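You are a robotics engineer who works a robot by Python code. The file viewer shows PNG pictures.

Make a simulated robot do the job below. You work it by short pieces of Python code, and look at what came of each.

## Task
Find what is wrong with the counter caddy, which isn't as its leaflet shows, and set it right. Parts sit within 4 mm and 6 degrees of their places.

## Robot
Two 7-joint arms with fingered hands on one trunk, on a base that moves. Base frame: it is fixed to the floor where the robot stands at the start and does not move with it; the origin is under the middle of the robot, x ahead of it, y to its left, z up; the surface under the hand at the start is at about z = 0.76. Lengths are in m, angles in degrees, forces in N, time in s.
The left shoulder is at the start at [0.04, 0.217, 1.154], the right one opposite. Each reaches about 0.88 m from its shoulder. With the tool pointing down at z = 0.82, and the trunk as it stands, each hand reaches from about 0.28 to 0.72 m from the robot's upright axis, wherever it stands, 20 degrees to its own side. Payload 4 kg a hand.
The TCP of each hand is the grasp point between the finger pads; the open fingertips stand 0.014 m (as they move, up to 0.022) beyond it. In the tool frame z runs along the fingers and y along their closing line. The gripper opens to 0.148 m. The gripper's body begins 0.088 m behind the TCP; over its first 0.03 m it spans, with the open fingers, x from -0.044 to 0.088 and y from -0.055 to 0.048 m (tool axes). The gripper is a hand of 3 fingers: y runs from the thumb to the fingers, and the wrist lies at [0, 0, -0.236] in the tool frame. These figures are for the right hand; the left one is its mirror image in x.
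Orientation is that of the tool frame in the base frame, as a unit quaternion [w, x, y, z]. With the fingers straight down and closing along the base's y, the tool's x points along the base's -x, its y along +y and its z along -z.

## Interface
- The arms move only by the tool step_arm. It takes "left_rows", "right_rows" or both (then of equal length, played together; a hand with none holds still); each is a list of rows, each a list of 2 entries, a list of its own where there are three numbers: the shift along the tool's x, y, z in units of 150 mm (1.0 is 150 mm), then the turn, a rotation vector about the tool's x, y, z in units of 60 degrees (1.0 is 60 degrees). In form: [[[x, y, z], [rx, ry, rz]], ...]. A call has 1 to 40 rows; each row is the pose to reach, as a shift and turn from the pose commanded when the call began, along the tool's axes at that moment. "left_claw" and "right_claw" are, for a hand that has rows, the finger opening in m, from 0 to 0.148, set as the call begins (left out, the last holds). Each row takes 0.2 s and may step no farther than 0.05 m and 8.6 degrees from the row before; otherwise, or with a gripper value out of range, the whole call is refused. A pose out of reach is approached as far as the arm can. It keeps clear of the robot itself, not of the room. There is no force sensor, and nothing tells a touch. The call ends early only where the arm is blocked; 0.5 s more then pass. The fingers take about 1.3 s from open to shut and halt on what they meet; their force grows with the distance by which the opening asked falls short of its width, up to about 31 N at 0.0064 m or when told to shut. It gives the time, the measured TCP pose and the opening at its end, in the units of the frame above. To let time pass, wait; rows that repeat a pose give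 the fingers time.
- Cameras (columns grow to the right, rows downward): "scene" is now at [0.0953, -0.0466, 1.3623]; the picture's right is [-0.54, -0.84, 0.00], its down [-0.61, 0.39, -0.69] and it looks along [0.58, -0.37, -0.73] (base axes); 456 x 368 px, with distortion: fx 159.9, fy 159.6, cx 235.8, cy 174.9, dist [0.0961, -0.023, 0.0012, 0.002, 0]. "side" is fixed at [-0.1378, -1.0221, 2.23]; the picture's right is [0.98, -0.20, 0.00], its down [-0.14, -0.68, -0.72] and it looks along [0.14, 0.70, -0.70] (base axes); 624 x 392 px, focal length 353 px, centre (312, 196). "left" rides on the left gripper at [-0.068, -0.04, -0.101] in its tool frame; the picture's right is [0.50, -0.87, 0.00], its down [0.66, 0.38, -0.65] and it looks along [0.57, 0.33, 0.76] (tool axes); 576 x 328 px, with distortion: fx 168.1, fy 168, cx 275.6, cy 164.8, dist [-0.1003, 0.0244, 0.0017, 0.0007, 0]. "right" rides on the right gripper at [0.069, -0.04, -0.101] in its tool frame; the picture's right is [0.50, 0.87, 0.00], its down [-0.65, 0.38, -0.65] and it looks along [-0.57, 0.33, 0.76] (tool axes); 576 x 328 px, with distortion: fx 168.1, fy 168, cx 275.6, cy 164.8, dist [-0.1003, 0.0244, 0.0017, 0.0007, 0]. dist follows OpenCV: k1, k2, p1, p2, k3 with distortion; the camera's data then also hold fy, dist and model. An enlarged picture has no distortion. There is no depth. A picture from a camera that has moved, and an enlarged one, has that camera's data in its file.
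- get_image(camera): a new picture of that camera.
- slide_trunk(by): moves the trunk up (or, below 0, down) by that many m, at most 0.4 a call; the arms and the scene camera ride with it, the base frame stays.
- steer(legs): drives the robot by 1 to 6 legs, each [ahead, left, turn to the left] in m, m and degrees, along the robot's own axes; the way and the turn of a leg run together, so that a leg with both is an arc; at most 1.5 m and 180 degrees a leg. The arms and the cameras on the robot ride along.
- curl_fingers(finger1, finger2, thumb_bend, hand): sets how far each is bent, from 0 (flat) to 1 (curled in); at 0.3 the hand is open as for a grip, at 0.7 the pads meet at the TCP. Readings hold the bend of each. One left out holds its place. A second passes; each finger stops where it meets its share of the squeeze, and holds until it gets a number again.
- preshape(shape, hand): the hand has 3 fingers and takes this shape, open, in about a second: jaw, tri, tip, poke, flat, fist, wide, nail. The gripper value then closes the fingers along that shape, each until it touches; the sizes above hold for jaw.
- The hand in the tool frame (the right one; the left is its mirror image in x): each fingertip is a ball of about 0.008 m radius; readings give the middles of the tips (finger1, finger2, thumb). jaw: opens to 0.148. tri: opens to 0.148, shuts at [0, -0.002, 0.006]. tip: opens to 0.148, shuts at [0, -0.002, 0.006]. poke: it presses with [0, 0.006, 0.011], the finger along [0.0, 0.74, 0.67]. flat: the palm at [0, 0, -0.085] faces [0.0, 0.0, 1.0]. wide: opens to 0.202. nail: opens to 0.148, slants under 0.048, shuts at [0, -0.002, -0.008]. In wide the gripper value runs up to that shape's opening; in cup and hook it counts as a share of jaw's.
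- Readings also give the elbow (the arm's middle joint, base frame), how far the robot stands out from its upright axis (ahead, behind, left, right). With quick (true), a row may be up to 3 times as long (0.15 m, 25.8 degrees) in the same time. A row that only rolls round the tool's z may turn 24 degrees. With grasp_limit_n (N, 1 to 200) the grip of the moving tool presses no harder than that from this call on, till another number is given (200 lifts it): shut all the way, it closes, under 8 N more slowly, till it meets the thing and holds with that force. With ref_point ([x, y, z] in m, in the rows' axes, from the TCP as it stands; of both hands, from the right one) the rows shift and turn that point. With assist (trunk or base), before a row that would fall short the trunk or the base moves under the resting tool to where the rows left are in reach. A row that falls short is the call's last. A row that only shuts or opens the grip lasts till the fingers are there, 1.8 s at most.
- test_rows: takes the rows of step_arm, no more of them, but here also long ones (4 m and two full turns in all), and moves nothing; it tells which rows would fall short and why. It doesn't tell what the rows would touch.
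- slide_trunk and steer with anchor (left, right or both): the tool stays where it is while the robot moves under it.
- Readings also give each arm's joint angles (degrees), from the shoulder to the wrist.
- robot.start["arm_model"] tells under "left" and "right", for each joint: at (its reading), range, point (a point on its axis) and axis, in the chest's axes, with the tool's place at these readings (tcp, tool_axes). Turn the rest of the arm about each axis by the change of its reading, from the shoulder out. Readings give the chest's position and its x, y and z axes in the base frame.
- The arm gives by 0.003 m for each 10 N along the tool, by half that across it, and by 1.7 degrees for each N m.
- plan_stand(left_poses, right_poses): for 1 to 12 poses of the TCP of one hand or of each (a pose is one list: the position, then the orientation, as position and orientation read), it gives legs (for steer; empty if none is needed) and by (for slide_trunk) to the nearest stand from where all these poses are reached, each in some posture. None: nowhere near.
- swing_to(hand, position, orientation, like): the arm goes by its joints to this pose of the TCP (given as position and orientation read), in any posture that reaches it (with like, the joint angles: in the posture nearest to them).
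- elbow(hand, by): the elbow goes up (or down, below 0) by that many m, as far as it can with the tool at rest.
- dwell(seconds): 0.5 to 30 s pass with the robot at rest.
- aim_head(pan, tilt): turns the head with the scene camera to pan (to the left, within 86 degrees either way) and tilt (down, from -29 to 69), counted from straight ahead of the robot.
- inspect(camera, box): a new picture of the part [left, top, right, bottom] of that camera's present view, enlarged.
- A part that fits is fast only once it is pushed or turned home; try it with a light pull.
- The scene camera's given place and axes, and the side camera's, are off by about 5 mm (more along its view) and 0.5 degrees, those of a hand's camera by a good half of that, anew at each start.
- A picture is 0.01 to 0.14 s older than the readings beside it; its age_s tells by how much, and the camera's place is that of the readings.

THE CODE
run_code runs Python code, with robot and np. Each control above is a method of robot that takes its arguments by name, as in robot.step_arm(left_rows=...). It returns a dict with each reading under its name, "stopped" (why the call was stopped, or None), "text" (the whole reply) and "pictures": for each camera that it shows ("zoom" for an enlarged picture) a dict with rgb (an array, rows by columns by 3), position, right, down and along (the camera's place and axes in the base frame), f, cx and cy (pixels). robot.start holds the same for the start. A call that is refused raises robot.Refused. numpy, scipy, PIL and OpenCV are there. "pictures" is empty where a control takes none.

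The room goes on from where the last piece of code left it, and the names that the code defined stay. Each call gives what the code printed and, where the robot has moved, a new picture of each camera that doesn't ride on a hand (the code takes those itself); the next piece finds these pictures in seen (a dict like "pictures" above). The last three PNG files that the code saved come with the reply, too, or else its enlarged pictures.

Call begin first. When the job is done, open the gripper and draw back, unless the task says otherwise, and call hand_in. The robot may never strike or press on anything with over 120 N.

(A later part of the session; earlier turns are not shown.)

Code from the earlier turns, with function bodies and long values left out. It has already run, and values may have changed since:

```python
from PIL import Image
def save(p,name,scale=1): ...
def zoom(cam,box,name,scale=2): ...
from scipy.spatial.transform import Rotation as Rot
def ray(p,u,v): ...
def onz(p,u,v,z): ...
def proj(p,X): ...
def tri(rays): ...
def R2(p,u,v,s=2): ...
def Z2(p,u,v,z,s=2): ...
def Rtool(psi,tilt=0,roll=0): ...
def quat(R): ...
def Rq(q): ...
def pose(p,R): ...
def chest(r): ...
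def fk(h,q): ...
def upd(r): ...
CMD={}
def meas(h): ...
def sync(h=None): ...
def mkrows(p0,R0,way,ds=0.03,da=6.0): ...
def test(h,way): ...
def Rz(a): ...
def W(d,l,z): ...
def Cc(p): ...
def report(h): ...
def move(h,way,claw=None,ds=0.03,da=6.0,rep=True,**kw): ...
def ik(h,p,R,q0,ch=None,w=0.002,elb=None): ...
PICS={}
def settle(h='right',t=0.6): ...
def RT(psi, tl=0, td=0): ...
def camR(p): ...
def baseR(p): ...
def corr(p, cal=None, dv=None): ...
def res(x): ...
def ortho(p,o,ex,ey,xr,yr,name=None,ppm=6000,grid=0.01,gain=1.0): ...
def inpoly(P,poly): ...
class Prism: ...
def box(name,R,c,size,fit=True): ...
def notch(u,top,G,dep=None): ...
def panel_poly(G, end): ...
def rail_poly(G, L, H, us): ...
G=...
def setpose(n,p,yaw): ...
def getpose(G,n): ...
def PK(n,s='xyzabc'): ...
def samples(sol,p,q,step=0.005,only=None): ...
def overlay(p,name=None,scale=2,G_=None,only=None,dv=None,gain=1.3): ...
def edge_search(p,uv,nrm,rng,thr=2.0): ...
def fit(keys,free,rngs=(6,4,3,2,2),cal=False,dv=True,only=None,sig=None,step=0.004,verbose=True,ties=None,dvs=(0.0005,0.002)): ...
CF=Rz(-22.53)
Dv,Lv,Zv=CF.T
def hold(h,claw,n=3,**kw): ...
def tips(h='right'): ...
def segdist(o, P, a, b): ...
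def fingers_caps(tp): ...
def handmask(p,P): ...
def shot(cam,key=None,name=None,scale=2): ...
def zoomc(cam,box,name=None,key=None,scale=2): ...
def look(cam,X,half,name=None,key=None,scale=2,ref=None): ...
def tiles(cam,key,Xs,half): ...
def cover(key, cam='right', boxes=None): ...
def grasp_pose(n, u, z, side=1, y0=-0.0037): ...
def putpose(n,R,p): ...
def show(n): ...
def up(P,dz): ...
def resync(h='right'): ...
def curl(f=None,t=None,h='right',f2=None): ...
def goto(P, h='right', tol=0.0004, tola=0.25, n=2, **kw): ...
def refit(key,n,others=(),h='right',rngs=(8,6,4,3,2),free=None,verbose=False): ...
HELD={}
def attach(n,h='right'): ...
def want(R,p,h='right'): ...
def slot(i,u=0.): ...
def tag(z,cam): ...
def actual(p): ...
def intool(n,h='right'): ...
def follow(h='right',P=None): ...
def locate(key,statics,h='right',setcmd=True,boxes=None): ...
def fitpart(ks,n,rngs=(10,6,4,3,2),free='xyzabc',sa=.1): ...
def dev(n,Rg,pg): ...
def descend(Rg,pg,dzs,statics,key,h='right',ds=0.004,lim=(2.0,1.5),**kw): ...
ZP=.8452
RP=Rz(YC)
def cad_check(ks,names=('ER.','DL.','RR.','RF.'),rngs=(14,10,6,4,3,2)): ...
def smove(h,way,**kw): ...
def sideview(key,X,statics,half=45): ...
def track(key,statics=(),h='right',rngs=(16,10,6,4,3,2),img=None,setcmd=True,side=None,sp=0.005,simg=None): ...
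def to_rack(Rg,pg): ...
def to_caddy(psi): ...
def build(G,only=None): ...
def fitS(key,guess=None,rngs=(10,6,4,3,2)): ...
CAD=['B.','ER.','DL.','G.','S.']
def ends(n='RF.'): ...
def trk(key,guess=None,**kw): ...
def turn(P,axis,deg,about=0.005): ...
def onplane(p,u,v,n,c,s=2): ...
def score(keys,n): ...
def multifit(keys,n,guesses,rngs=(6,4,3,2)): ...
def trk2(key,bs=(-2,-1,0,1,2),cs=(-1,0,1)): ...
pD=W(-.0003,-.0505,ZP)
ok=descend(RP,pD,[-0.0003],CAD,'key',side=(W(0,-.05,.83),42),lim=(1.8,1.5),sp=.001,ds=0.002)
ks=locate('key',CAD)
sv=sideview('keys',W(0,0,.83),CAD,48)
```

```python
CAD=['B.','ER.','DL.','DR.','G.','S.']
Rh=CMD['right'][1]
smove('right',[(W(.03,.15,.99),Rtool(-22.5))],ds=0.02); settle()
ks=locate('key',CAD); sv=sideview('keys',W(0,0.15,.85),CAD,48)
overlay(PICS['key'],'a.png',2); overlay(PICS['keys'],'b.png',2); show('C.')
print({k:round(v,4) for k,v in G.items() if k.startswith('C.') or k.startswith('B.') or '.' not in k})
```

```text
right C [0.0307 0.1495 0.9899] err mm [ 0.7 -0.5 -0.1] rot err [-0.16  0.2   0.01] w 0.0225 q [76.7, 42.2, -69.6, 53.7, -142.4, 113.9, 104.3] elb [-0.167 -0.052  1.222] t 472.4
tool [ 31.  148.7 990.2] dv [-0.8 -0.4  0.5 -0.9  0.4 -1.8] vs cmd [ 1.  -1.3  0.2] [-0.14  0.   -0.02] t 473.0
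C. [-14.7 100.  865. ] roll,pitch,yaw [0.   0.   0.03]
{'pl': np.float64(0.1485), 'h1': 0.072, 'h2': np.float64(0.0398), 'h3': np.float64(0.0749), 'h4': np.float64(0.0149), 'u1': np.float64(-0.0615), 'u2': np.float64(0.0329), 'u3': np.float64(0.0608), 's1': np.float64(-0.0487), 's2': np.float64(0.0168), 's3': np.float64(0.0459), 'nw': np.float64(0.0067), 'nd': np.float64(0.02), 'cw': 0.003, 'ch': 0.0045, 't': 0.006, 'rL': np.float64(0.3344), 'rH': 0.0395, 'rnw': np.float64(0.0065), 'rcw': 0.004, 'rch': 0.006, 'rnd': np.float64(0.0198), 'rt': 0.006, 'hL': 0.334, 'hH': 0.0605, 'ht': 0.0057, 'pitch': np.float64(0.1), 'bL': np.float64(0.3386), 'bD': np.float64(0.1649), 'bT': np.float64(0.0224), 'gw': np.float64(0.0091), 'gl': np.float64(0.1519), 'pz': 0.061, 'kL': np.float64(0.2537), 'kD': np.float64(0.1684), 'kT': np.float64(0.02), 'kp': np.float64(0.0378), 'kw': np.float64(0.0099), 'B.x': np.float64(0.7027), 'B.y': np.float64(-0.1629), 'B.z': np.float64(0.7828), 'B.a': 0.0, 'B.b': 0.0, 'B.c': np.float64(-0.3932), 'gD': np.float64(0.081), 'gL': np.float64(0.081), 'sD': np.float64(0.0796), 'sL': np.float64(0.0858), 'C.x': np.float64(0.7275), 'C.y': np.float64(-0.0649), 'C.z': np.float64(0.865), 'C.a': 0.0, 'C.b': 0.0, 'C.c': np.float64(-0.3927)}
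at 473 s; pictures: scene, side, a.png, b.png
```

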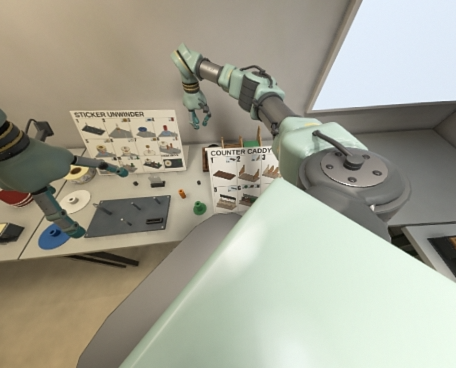

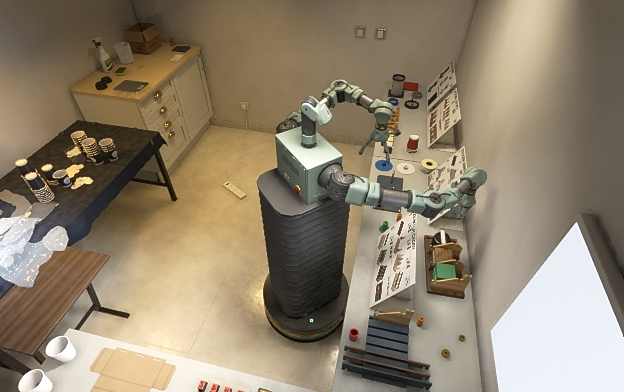

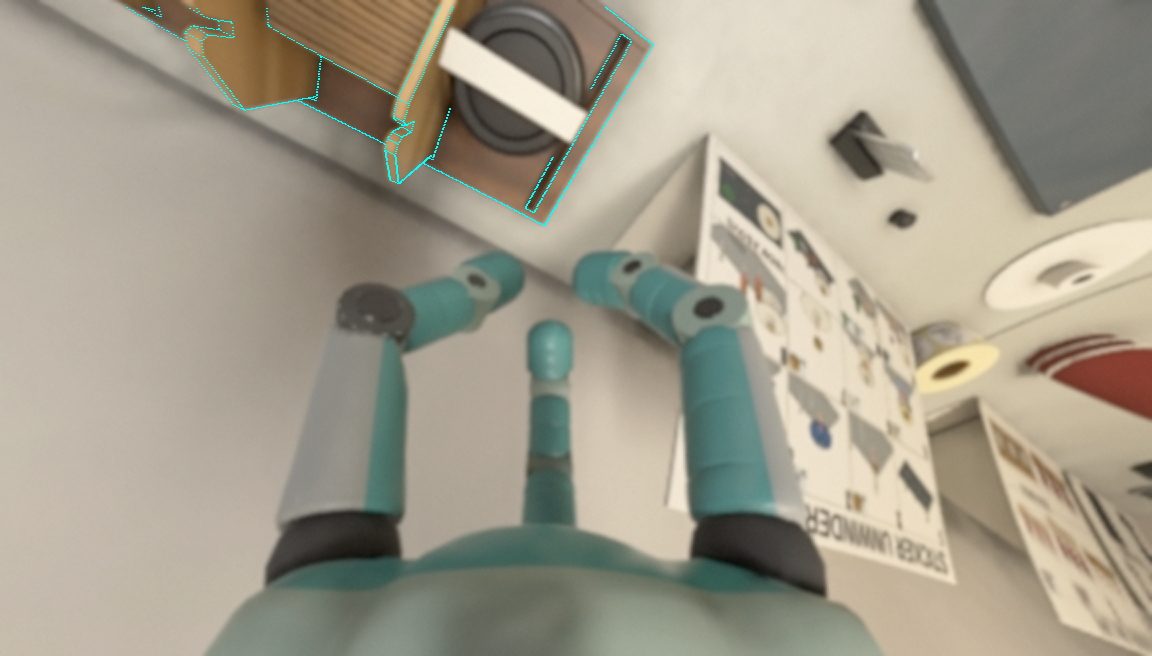

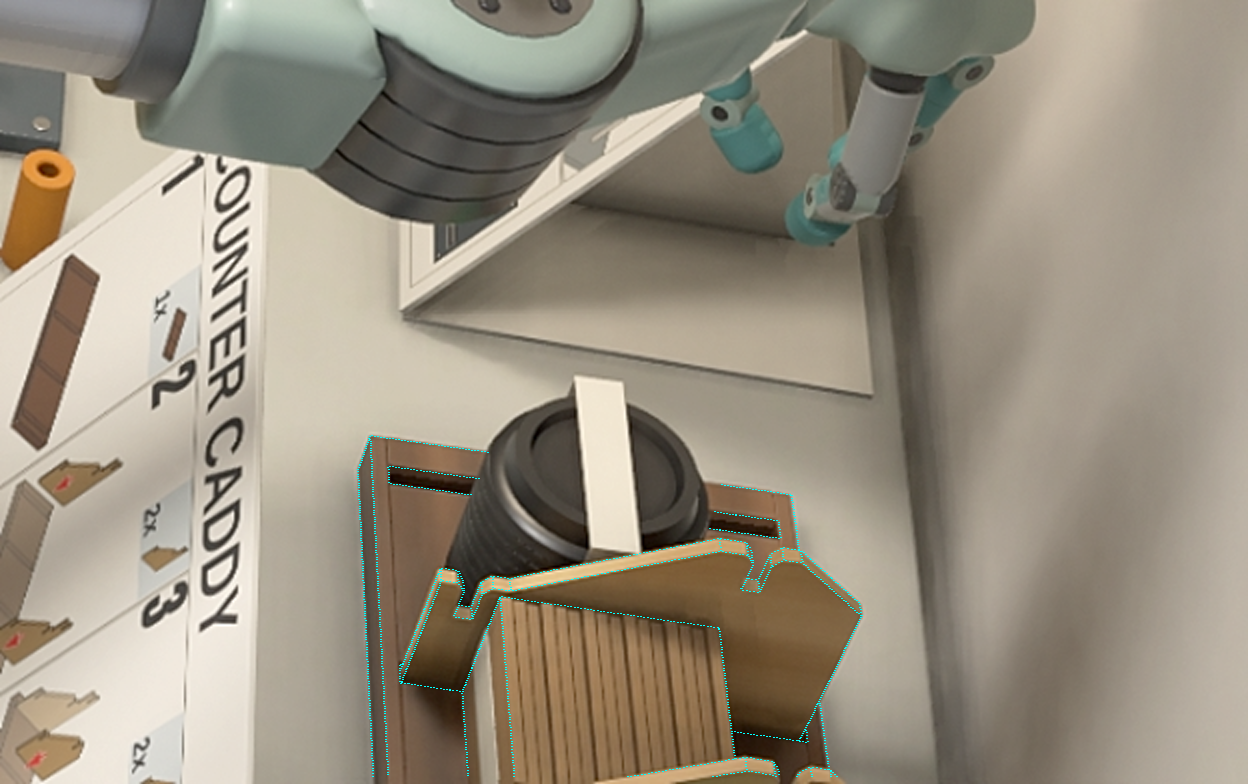

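```python
KS=['K.','H.','RR.','RF.']
smove('right',[(W(.02,.1,1.08),Rtool(-22.5)),(W(-.03,-.2,1.11),Rtool(-23)),(W(-.15,-.39,1.11),Rtool(-25)),(W(-.2,-.41,1.07),Rtool(-25)),(W(-.21,-.41,.99),Rtool(-25))],ds=0.025,claw=0.03); settle()
ks=locate('key',KS); sv=sideview('keys',W(-.25,-.33,.88),['K.'],55)
fitpart(ks+[sv],'EL.',rngs=(6,4,3,2))
overlay(PICS['key'],'a.png',2); overlay(PICS['keys'],'b.png',2)
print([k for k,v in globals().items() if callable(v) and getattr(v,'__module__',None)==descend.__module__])
```

```text
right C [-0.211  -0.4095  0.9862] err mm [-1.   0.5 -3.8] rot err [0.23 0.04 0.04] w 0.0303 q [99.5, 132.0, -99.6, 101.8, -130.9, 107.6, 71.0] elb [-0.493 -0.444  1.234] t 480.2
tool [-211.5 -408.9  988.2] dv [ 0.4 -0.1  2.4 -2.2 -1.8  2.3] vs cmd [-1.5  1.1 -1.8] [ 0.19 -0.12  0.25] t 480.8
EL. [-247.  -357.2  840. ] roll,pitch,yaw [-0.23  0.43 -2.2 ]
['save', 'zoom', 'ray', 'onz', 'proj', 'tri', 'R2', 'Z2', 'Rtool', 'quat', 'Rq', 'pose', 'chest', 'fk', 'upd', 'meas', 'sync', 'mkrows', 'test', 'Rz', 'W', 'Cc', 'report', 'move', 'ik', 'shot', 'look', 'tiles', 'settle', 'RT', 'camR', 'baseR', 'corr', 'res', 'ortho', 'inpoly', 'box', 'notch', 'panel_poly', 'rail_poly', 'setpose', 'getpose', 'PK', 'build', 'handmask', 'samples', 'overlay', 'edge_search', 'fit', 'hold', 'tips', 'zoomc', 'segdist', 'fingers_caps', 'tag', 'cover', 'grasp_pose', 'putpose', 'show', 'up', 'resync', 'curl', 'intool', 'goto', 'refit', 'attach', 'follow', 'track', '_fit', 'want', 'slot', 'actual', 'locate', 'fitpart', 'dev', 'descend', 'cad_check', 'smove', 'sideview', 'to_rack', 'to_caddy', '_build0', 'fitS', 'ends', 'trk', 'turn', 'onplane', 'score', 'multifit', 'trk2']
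at 481 s; pictures: scene, side, a.png, b.png
```

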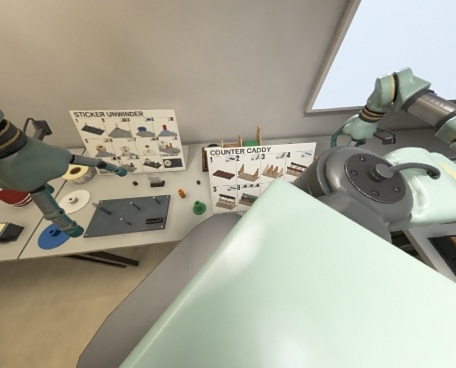

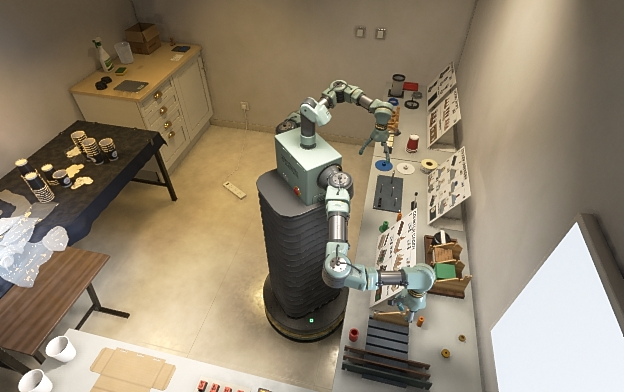

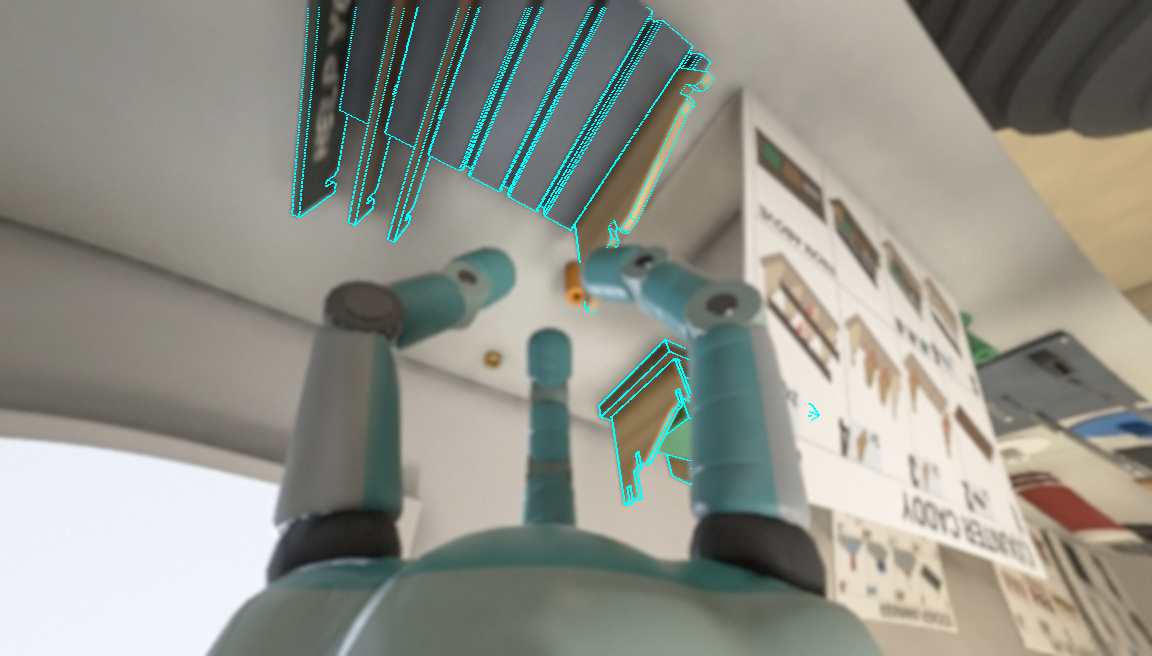

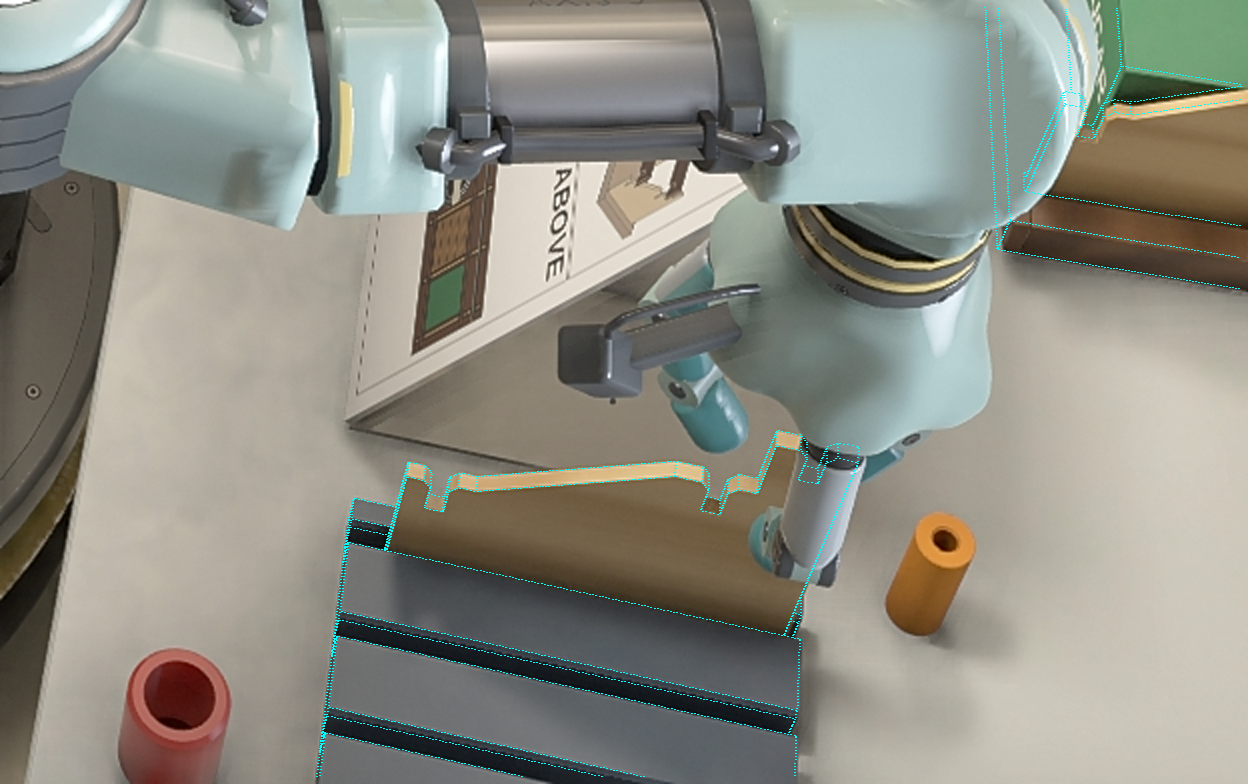

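```python
def plane(pic,a,b):
    r1=ray(pic,*a); r2=ray(pic,*b); return r1,r2
ps=corr(PICS['keys']); ph=corr(PICS['key'])
print(ray(ps,347/2,422/2))
```

```text
(array([-0.1367, -1.0163,  2.2288]), array([ 0.2453,  0.4231, -0.8723]))
at 481 s; pictures: none, as the robot has not moved
```

```python
def cor(k): return corr(PICS[k],dv=PICS[k].get('dv'))
ps=cor('keys'); ph=cor('key')
o1,a1=ray(ps,347/2,422/2); _,b1=ray(ps,720/2,228/2); n1=np.cross(a1,b1)
o2,a2=ray(ph,743/2,88/2); _,b2=ray(ph,743/2,250/2); n2=np.cross(a2,b2)
for z in [.765,.85,.93,.96,1.0,1.027]:
    X=np.linalg.solve(np.array([n1,n2,[0,0,1]]),[n1@o1,n2@o2,z]); print(z,Cc(X).round(4))
print(Cc(onz(ps,347/2,425/2,.762)),Cc(onz(ph,743/2,88/2,.762)))
print(Cc(onz(ps,550/2,470/2,.762)))
# same place, other direction on the edge: slot profile
z=look('side',slot(2)[1]+slot(2)[0]@[-.08,0,0],8,None,'t1'); z2=look('right',slot(2)[1]+slot(2)[0]@[-.08,0,0],45,None,'t2')
Image.fromarray(PICS['t1']['rgb']).save('a.png'); Image.fromarray(PICS['t2']['rgb']).resize((1152,656)).save('b.png')
```

```text
0.765 [-0.3514 -0.3079  0.765 ]
0.85 [-0.3028 -0.3116  0.85  ]
0.93 [-0.2571 -0.3151  0.93  ]
0.96 [-0.2399 -0.3164  0.96  ]
1.0 [-0.2171 -0.3181  1.    ]
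1.027 [-0.2016 -0.3193  1.027 ]
[-0.3381 -0.2972  0.762 ] [-0.3402 -0.2941  0.762 ]
[-0.2587 -0.3017  0.762 ]
at 481 s; pictures: a.png, b.png
```

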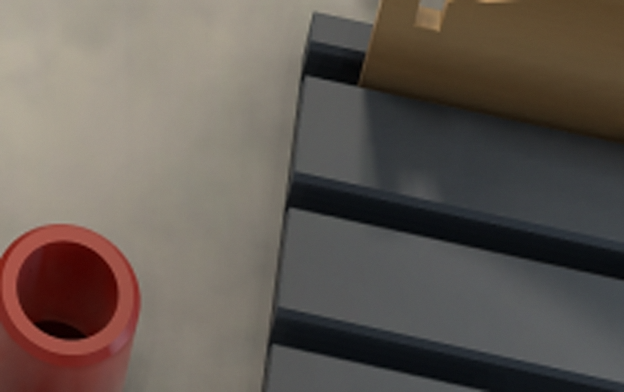

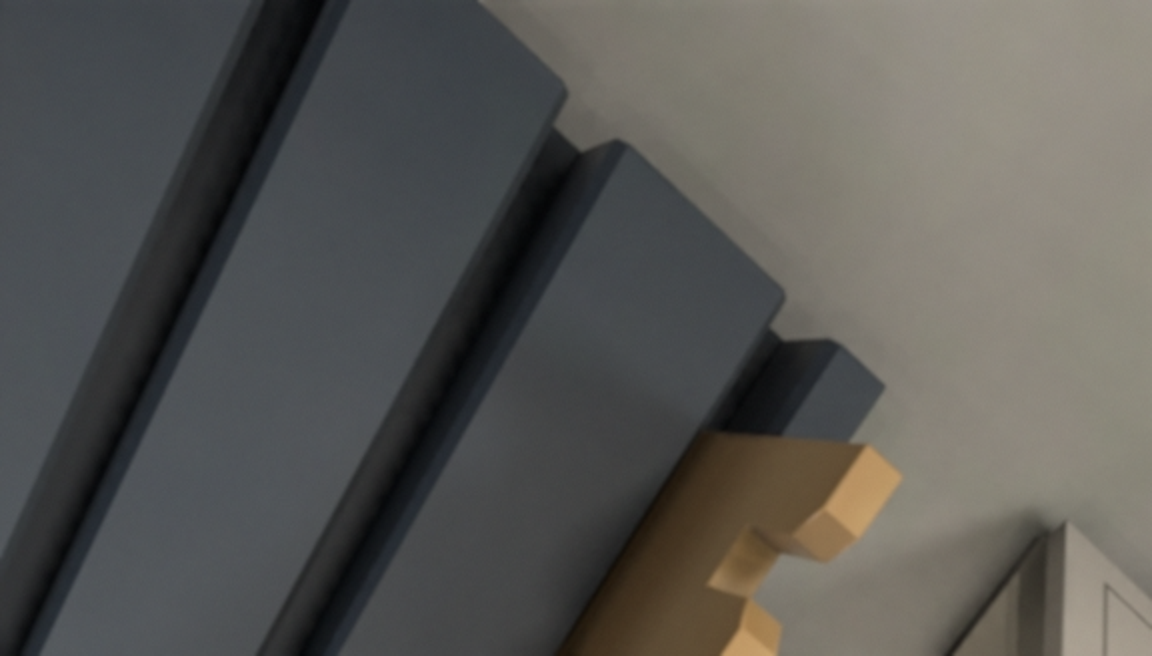

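```python
def gpE(roll=4):
    p,R=grasp_pose('EL.',.016,.026,y0=-0.003); Rp,pp=getpose(G,'EL.'); c=p+R@[0,-.003,.006]
    Q=Rot.from_rotvec(Rp[:,0]*np.radians(roll)).as_matrix()
    return c+Q@(p-c),Q@R
gp=gpE(); print(Cc(gp[0]),CF.T@gp[1][:,2], Cc(gp[0]+gp[1]@[0,.048,-.09]))
smove('right',[(gp[0]+[0,0,.11]-0.012*Lv,gp[1])],ds=0.015); settle()
smove('right',[(gp[0]+[0,0,.075]-0.004*Lv,gp[1])],ds=0.01); settle()
ks=locate('key',KS); sv=sideview('keys',W(-.23,-.33,.95),['K.'],40)
fitpart(ks+[sv],'EL.',rngs=(6,4,3,2))
overlay(PICS['key'],'a.png',2); overlay(PICS['keys'],'b.png',2)
z=look('scene',W(-.23,-.33,.98),50,None,'t1'); Image.fromarray(PICS['t1']['rgb']).resize((912,736)).save('c.png')
```

```text
[-0.2306 -0.3551  0.8721] [-0.005   0.066  -0.9978] [-0.2283 -0.3132  0.965 ]
right C [-0.23   -0.3674  0.9814] err mm [ 0.6 -0.3 -0.7] rot err [-0.11  0.02 -0.1 ] w 0.0303 q [103.5, 134.4, -102.1, 109.1, -131.2, 109.1, 75.5] elb [-0.506 -0.441  1.217] t 482.8
right C [-0.2296 -0.3587  0.946 ] err mm [ 1.   0.4 -1.1] rot err [-0.11  0.03 -0.22] w 0.0303 q [107.1, 134.5, -109.0, 108.9, -132.8, 104.7, 78.4] elb [-0.505 -0.438  1.197] t 484.7
tool [-228.4 -358.5  946.6] dv [ 0.2 -0.7  0.8 -3.  -0.7  2.4] vs cmd [ 2.2  0.6 -0.5] [-0.15 -0.18 -0.05] t 485.3
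EL. [-246.8 -356.9  839.6] roll,pitch,yaw [-0.31  0.66 -2.2 ]
at 485 s; pictures: scene, side, a.png, b.png, c.png
```

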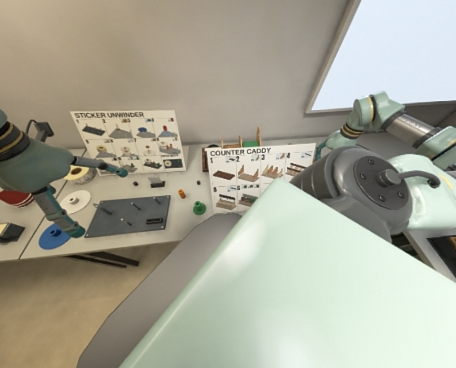

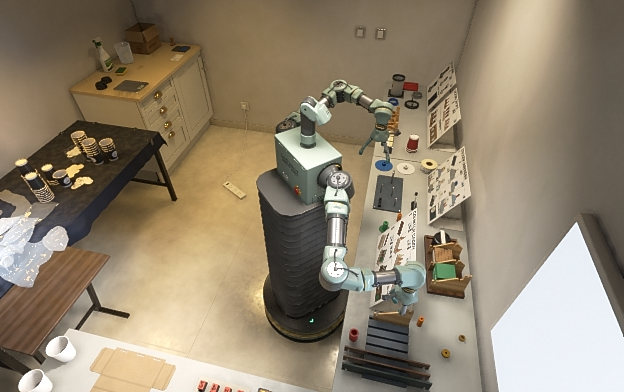

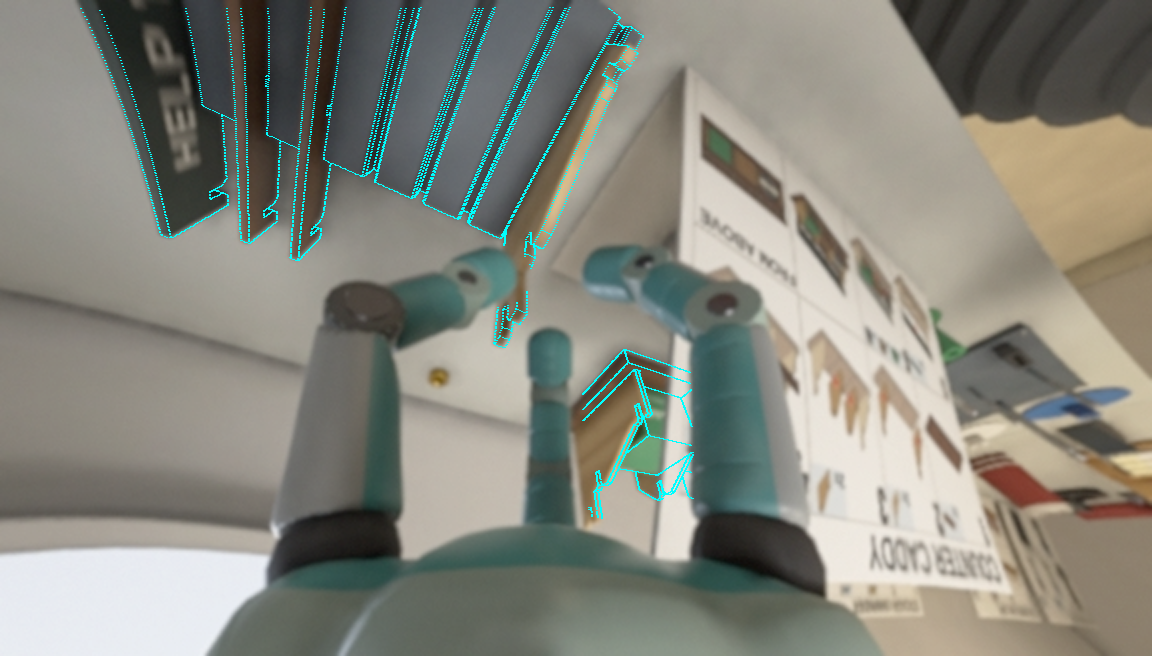

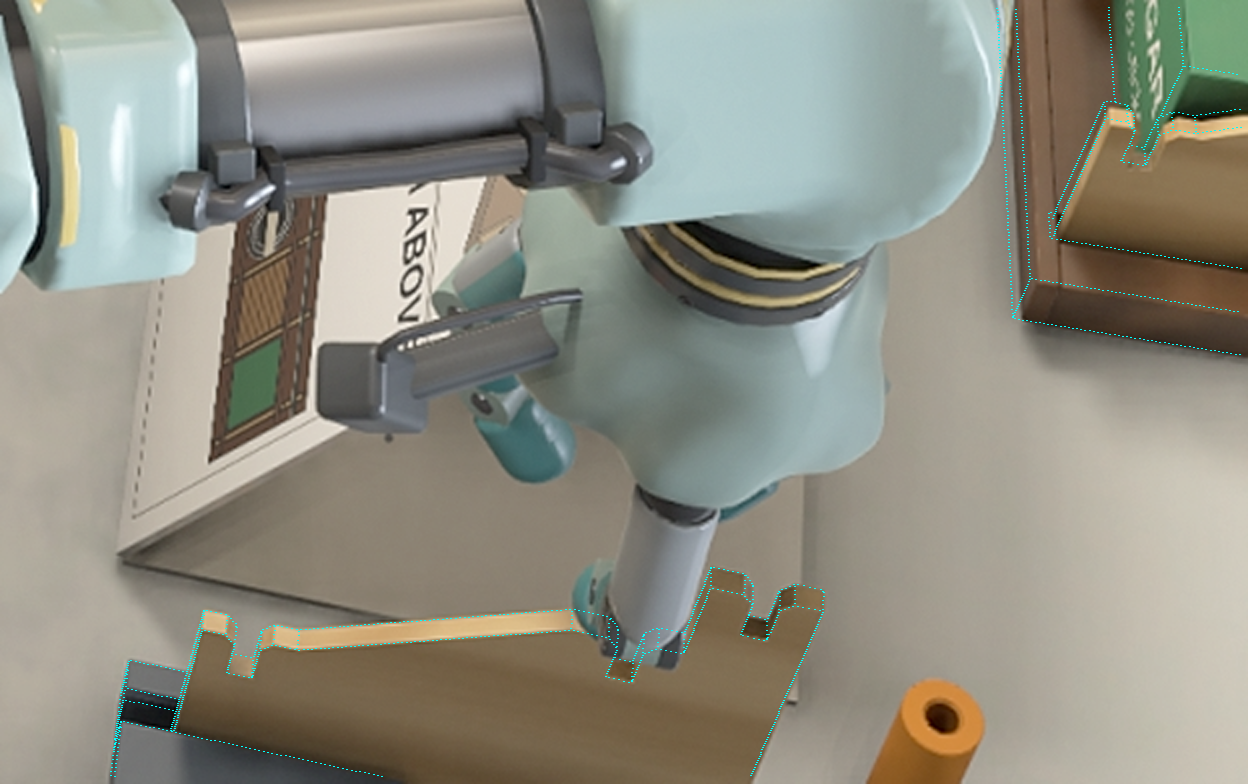

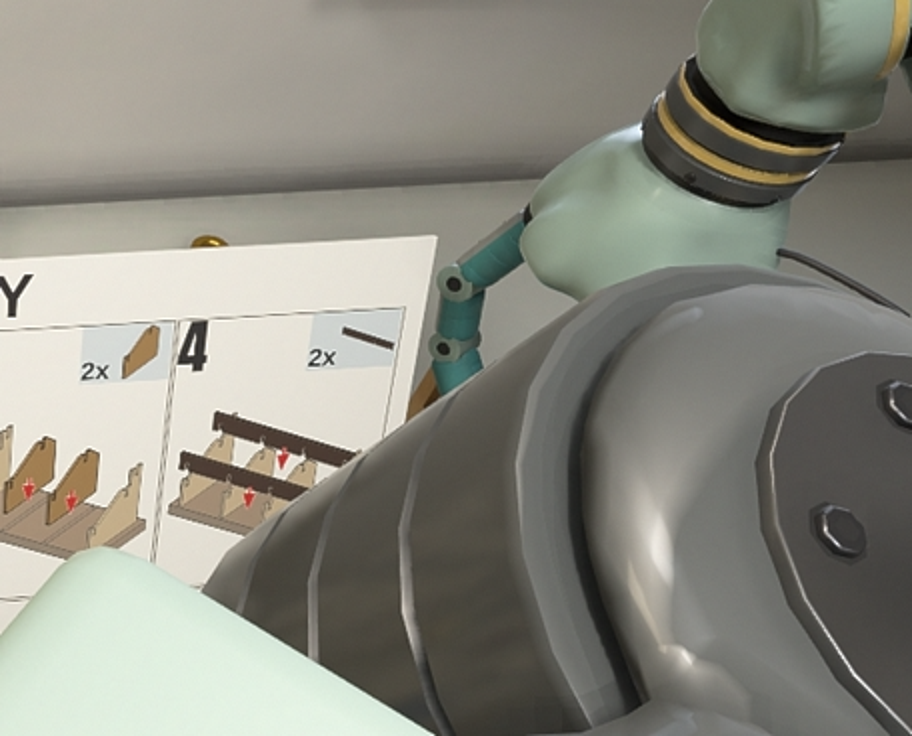

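```python
gp=gpE()
smove('right',[(gp[0]+[0,0,.035],gp[1])],ds=0.008); settle()
ks=locate('key',KS); fitpart(ks,'EL.',rngs=(4,3,2)); gp=gpE()
smove('right',gp,ds=0.006); settle()
ks=locate('key',KS); fitpart(ks,'EL.',rngs=(4,3,2))
sv=sideview('keys',W(-.23,-.33,.93),['K.'],40)
overlay(PICS['key'],'a.png',2); overlay(PICS['keys'],'b.png',2)
z=look('scene',W(-.23,-.33,.98),50,None,'t1'); Image.fromarray(PICS['t1']['rgb']).resize((912,736)).save('c.png')
```

```text
right C [-0.2331 -0.3551  0.9063] err mm [-2.7 -0.3 -0.3] rot err [ 0.1   0.29 -0.08] w 0.0303 q [111.1, 134.9, -116.0, 107.0, -134.6, 100.8, 79.7] elb [-0.5   -0.433  1.18 ] t 486.9
tool [-230.6 -354.9  906.5] dv [ 0.  -0.5  0.8 -2.4  0.3  1.4] vs cmd [-0.3 -0.1 -0.1] [-0.02  0.27 -0.11] t 487.5
EL. [-247.1 -357.   839.6] roll,pitch,yaw [-0.17  0.12 -2.29]
right C [-0.2313 -0.3552  0.8699] err mm [-0.3 -0.3 -1.9] rot err [ 0.35  0.08 -0.02] w 0.0303 q [114.5, 135.7, -122.4, 104.0, -135.0, 94.8, 80.6] elb [-0.505 -0.427  1.164] t 489.1
tool [-230.6 -354.8  872.2] dv [ 0.6  0.3  1.4 -1.6 -0.7  2.5] vs cmd [0.4 0.1 0.4] [ 0.27 -0.    0.09] t 489.7
EL. [-247.3 -356.9  839.9] roll,pitch,yaw [-0.09  0.19 -2.26]
at 490 s; pictures: scene, side, a.png, b.png, c.png
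```

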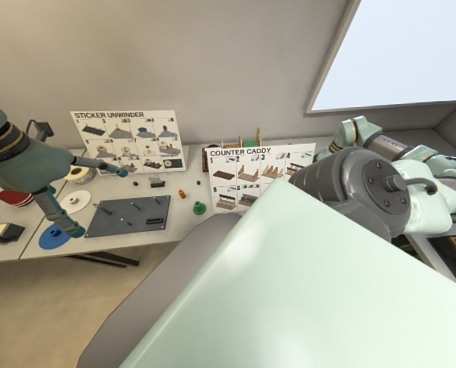

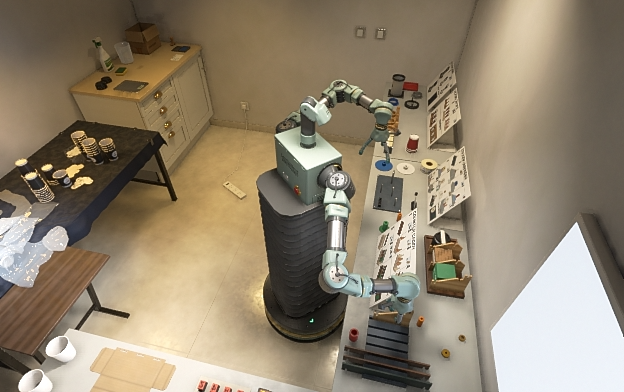

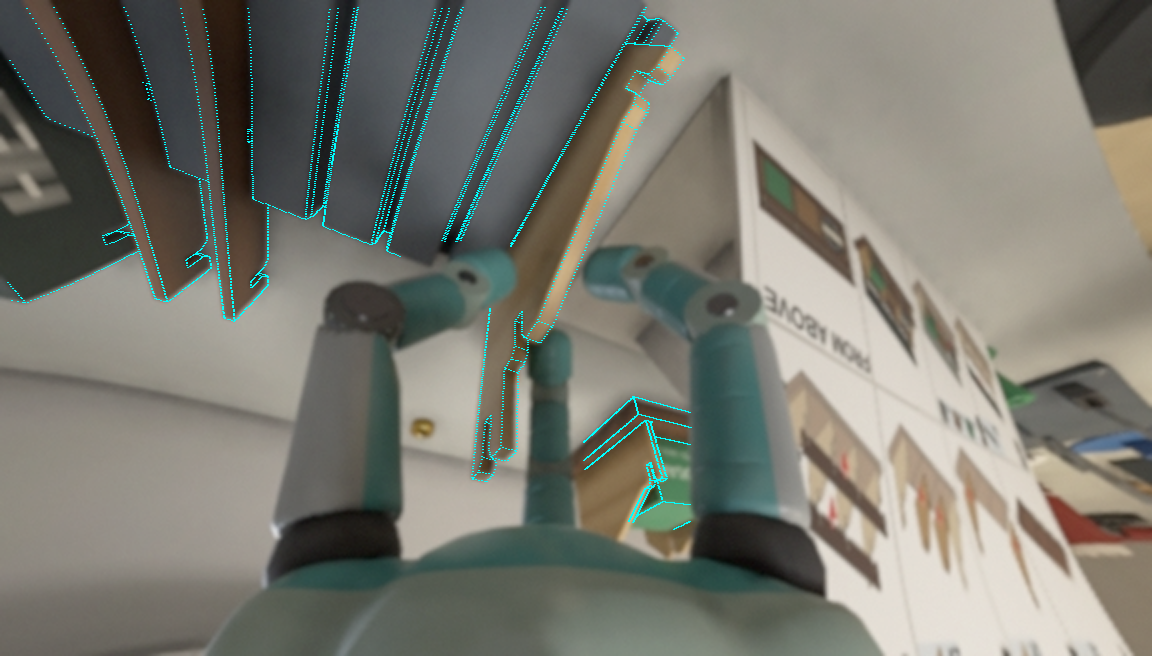

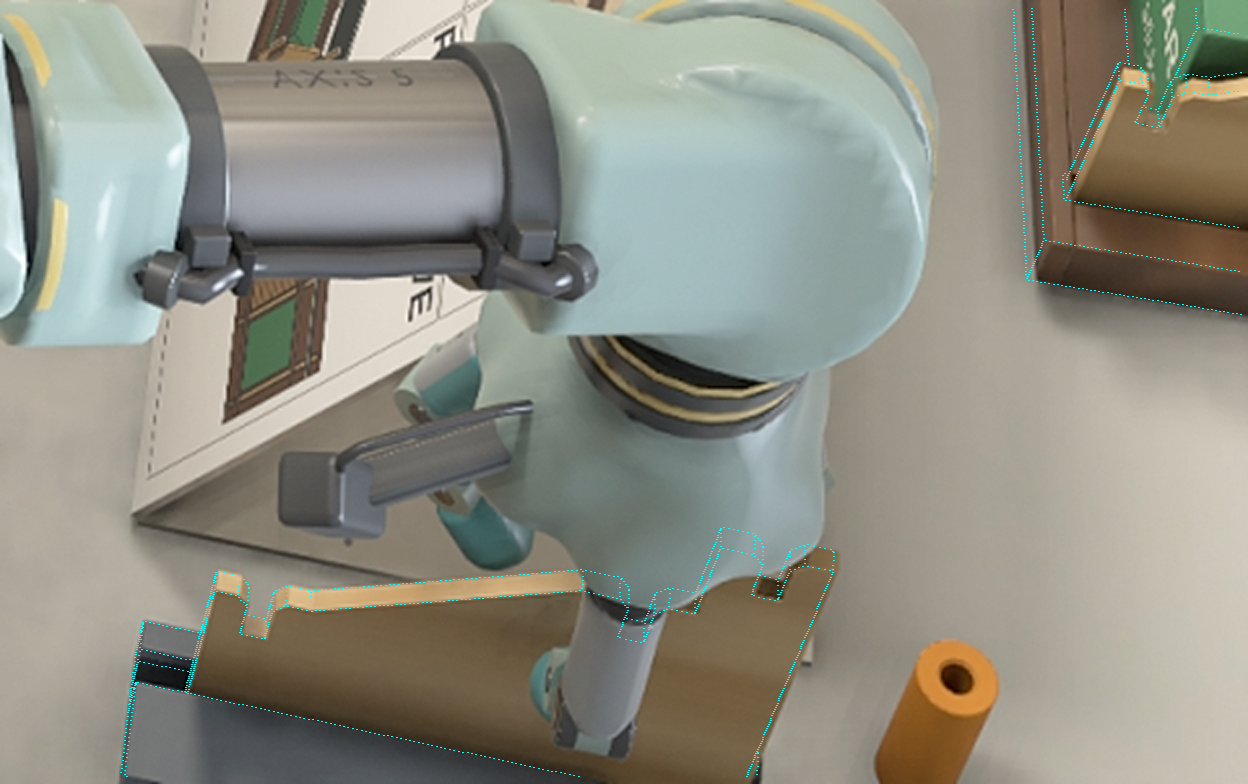

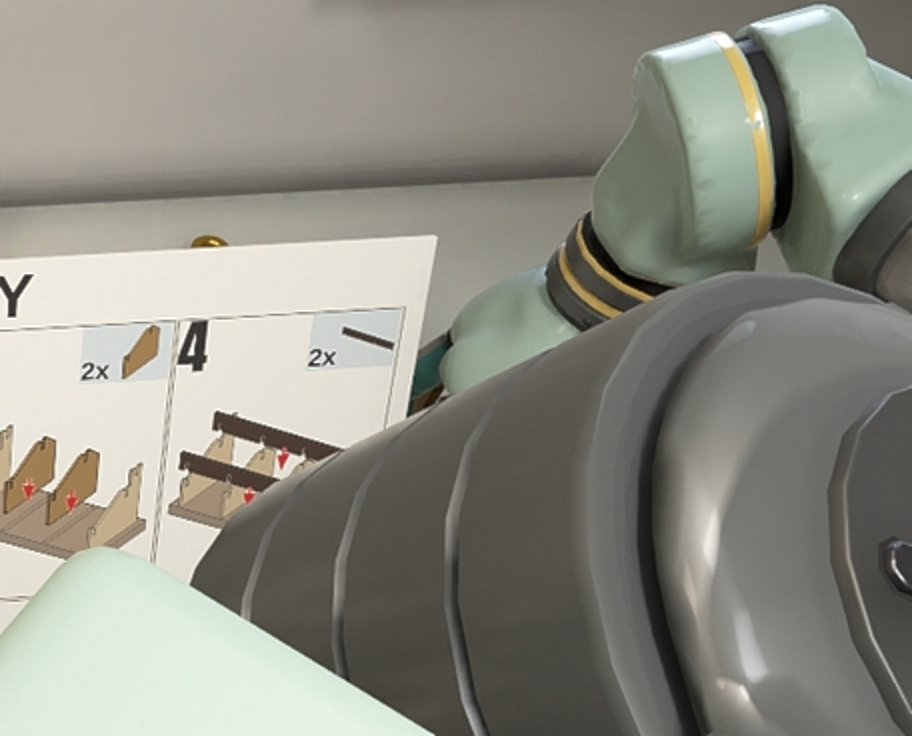

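```python
r=hold('right',0.0,n=5,grasp_limit_n=15); settle(); tips('right')
ks=locate('key',KS); fitpart(ks,'EL.',rngs=(8,6,4,3,2)); attach('EL.'); print(HELD)
move('right',up(CMD['right'],0.008),ds=0.003,rep=False); settle()
track('key',KS)
move('right',up(CMD['right'],0.026),ds=0.005,rep=False); settle()
ks=track('key',KS,side=(W(-.23,-.35,.88),45),img='a.png',simg='b.png'); tips('right')
```

```text
0.0062 [0.71, 0.71, 0.67] [[0.0055, 0.0046, 0.005], [-0.0062, 0.0039, 0.005], [0.0003, -0.0115, 0.0037]]
tool [-230.5 -355.   872. ] dv [ 0.7  0.3  1.3 -1.7 -0.4  2.5] vs cmd [ 0.  -0.1 -0.2] [-0.03  0.01 -0.  ] t 492.3
EL. [-247.2 -357.9  840.9] roll,pitch,yaw [ 1.28 -0.25 -2.24]
{'right': ('EL.', array([[-1.    , -0.0004,  0.0067],
       [-0.    ,  0.9988,  0.0487],
       [-0.0067,  0.0487, -0.9988]]), array([ 0.0164, -0.0057,  0.0308]))}
tool [-230.9 -354.9  880. ] dv [ 0.7 -0.5  0.6 -1.8 -0.7  1.6] vs cmd [-0.4  0.1  0. ] [0.01 0.02 0.01] t 493.9
EL. [-247.3 -357.9  848.8] roll,pitch,yaw [ 1.12 -0.74 -2.32]
   in hand: turn [ 0.17 -0.51  0.06] shift [-0.2 -0.1  0.2] now [16.2 -5.8 31. ]
tool [-230.9 -354.5  904.9] dv [ 0.2 -0.1  0.  -1.8 -0.   1.2] vs cmd [ 0.   0.3 -1.1] [ 0.02 -0.02 -0.02] t 496.0
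EL. [-246.8 -356.5  873.3] roll,pitch,yaw [ 3.19 -0.59 -2.65]
   in hand: turn [-2.05  0.13  0.3 ] shift [-0.4  1.   0.4] now [15.8 -4.8 31.4]
0.0061 [0.71, 0.71, 0.67] [[0.0055, 0.0046, 0.005], [-0.0062, 0.0039, 0.005], [0.0003, -0.0125, 0.006]]
at 496 s; pictures: scene, side, a.png, b.png
```

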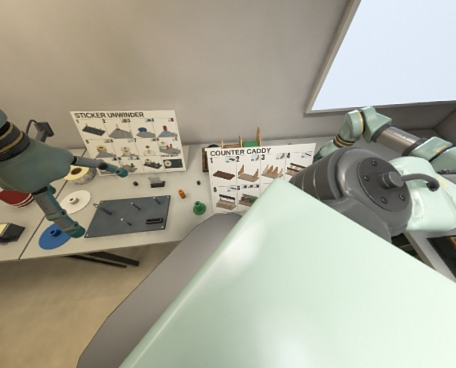

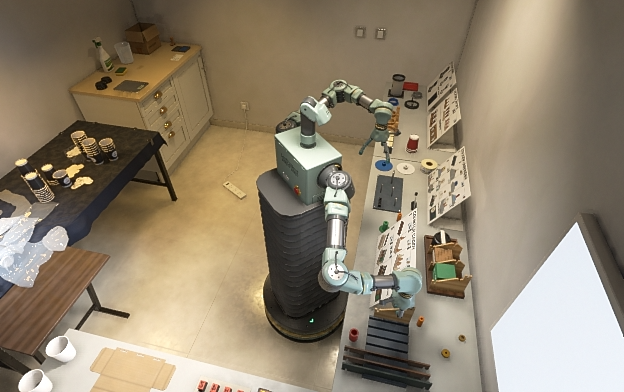

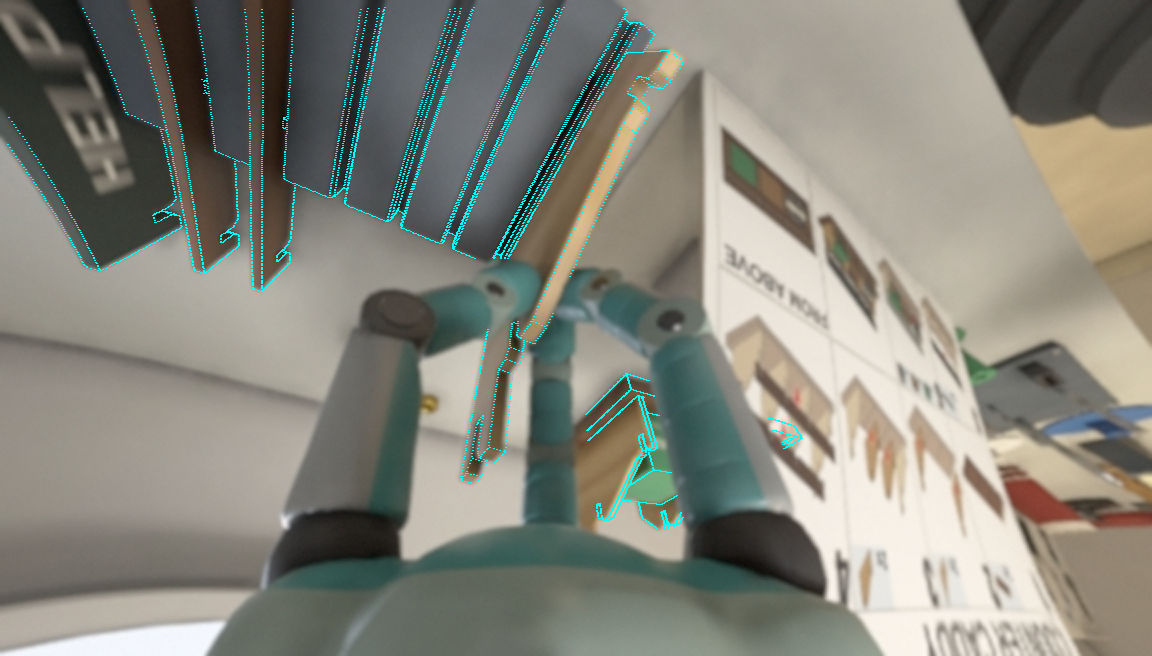

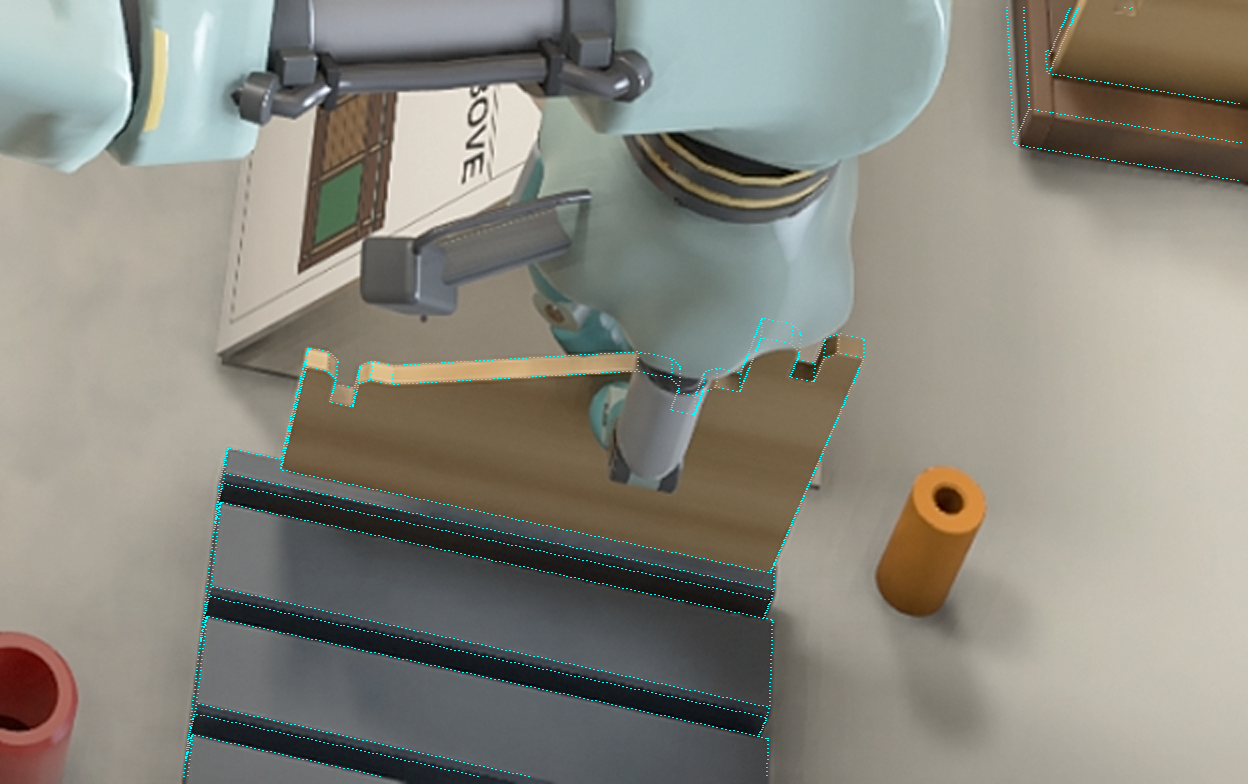

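```python
Rh=CMD['right'][1]
smove('right',[(W(-.228,-.385,.93),Rh),(W(-.22,-.41,1.0),Rtool(-25))],ds=0.012); settle()
track('key',KS)
smove('right',[(W(-.19,-.42,1.155),Rtool(-25)),(W(-.05,-.29,1.16),Rtool(-24)),(W(.012,-.10,1.12),Rtool(-22.5))],ds=0.018)
pE=W(-.0003,.1497,ZP)
smove('right',[(W(.016,.14,1.08),Rtool(-22.5)),want(RP,pE+[0,0,.15])],ds=0.016); settle()
track('key',CAD,side=(W(0,.12,.92),55),img='a.png',simg='b.png'); dev('EL.',RP,pE+[0,0,.15])
```

```text
right C [-0.222  -0.4117  0.9994] err mm [-2.  -1.7 -0.6] rot err [ 0.13 -0.09 -0.18] w 0.0061 q [96.5, 133.3, -98.0, 103.5, -128.6, 106.0, 72.3] elb [-0.504 -0.445  1.252] t 498.7
tool [-220.5 -410.6 1000.4] dv [ 0.6 -0.1  0.5 -2.2 -1.9  2.2] vs cmd [-0.5 -0.6  0.4] [ 0.   -0.2  -0.09] t 499.3
EL. [-236.9 -414.6  969.4] roll,pitch,yaw [-0.29 -1.15 -2.91]
   in hand: turn [-0.6  -0.19 -0.04] shift [ 0.5  0.1 -0.5] now [16.2 -4.7 30.9]
right C [ 0.0118 -0.0989  1.1183] err mm [-0.2  1.1 -1.7] rot err [-0.04  0.22 -0.34] w 0.0062 q [68.6, 73.2, -43.5, 77.3, -164.6, 150.2, 69.7] elb [-0.204 -0.249  1.252] t 506.8
right C [0.0163 0.1548 1.024 ] err mm [-0.1  0.5 -1.9] rot err [-0.38 -0.03 -0.31] w 0.0062 q [78.0, 43.4, -68.4, 58.7, -144.3, 119.4, 104.8] elb [-0.167 -0.06   1.241] t 511.3
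tool [  17.1  153.5 1024.1] dv [-0.5 -0.5  0.6 -0.5  0.3 -0.9] vs cmd [ 0.7 -0.9 -1.8] [-0.3  -0.14 -0.28] t 511.9
EL. [  1.  149.2 992.8] roll,pitch,yaw [ 0.78 -0.7  -0.36]
   in hand: turn [-1.08 -0.57  0.06] shift [-0.6  0.5  0.6] now [15.7 -4.2 31.6]
   off target [ 1.3 -0.5 -2.4] [ 0.78 -0.7  -0.36]
at 512 s; pictures: scene, side, a.png, b.png
```

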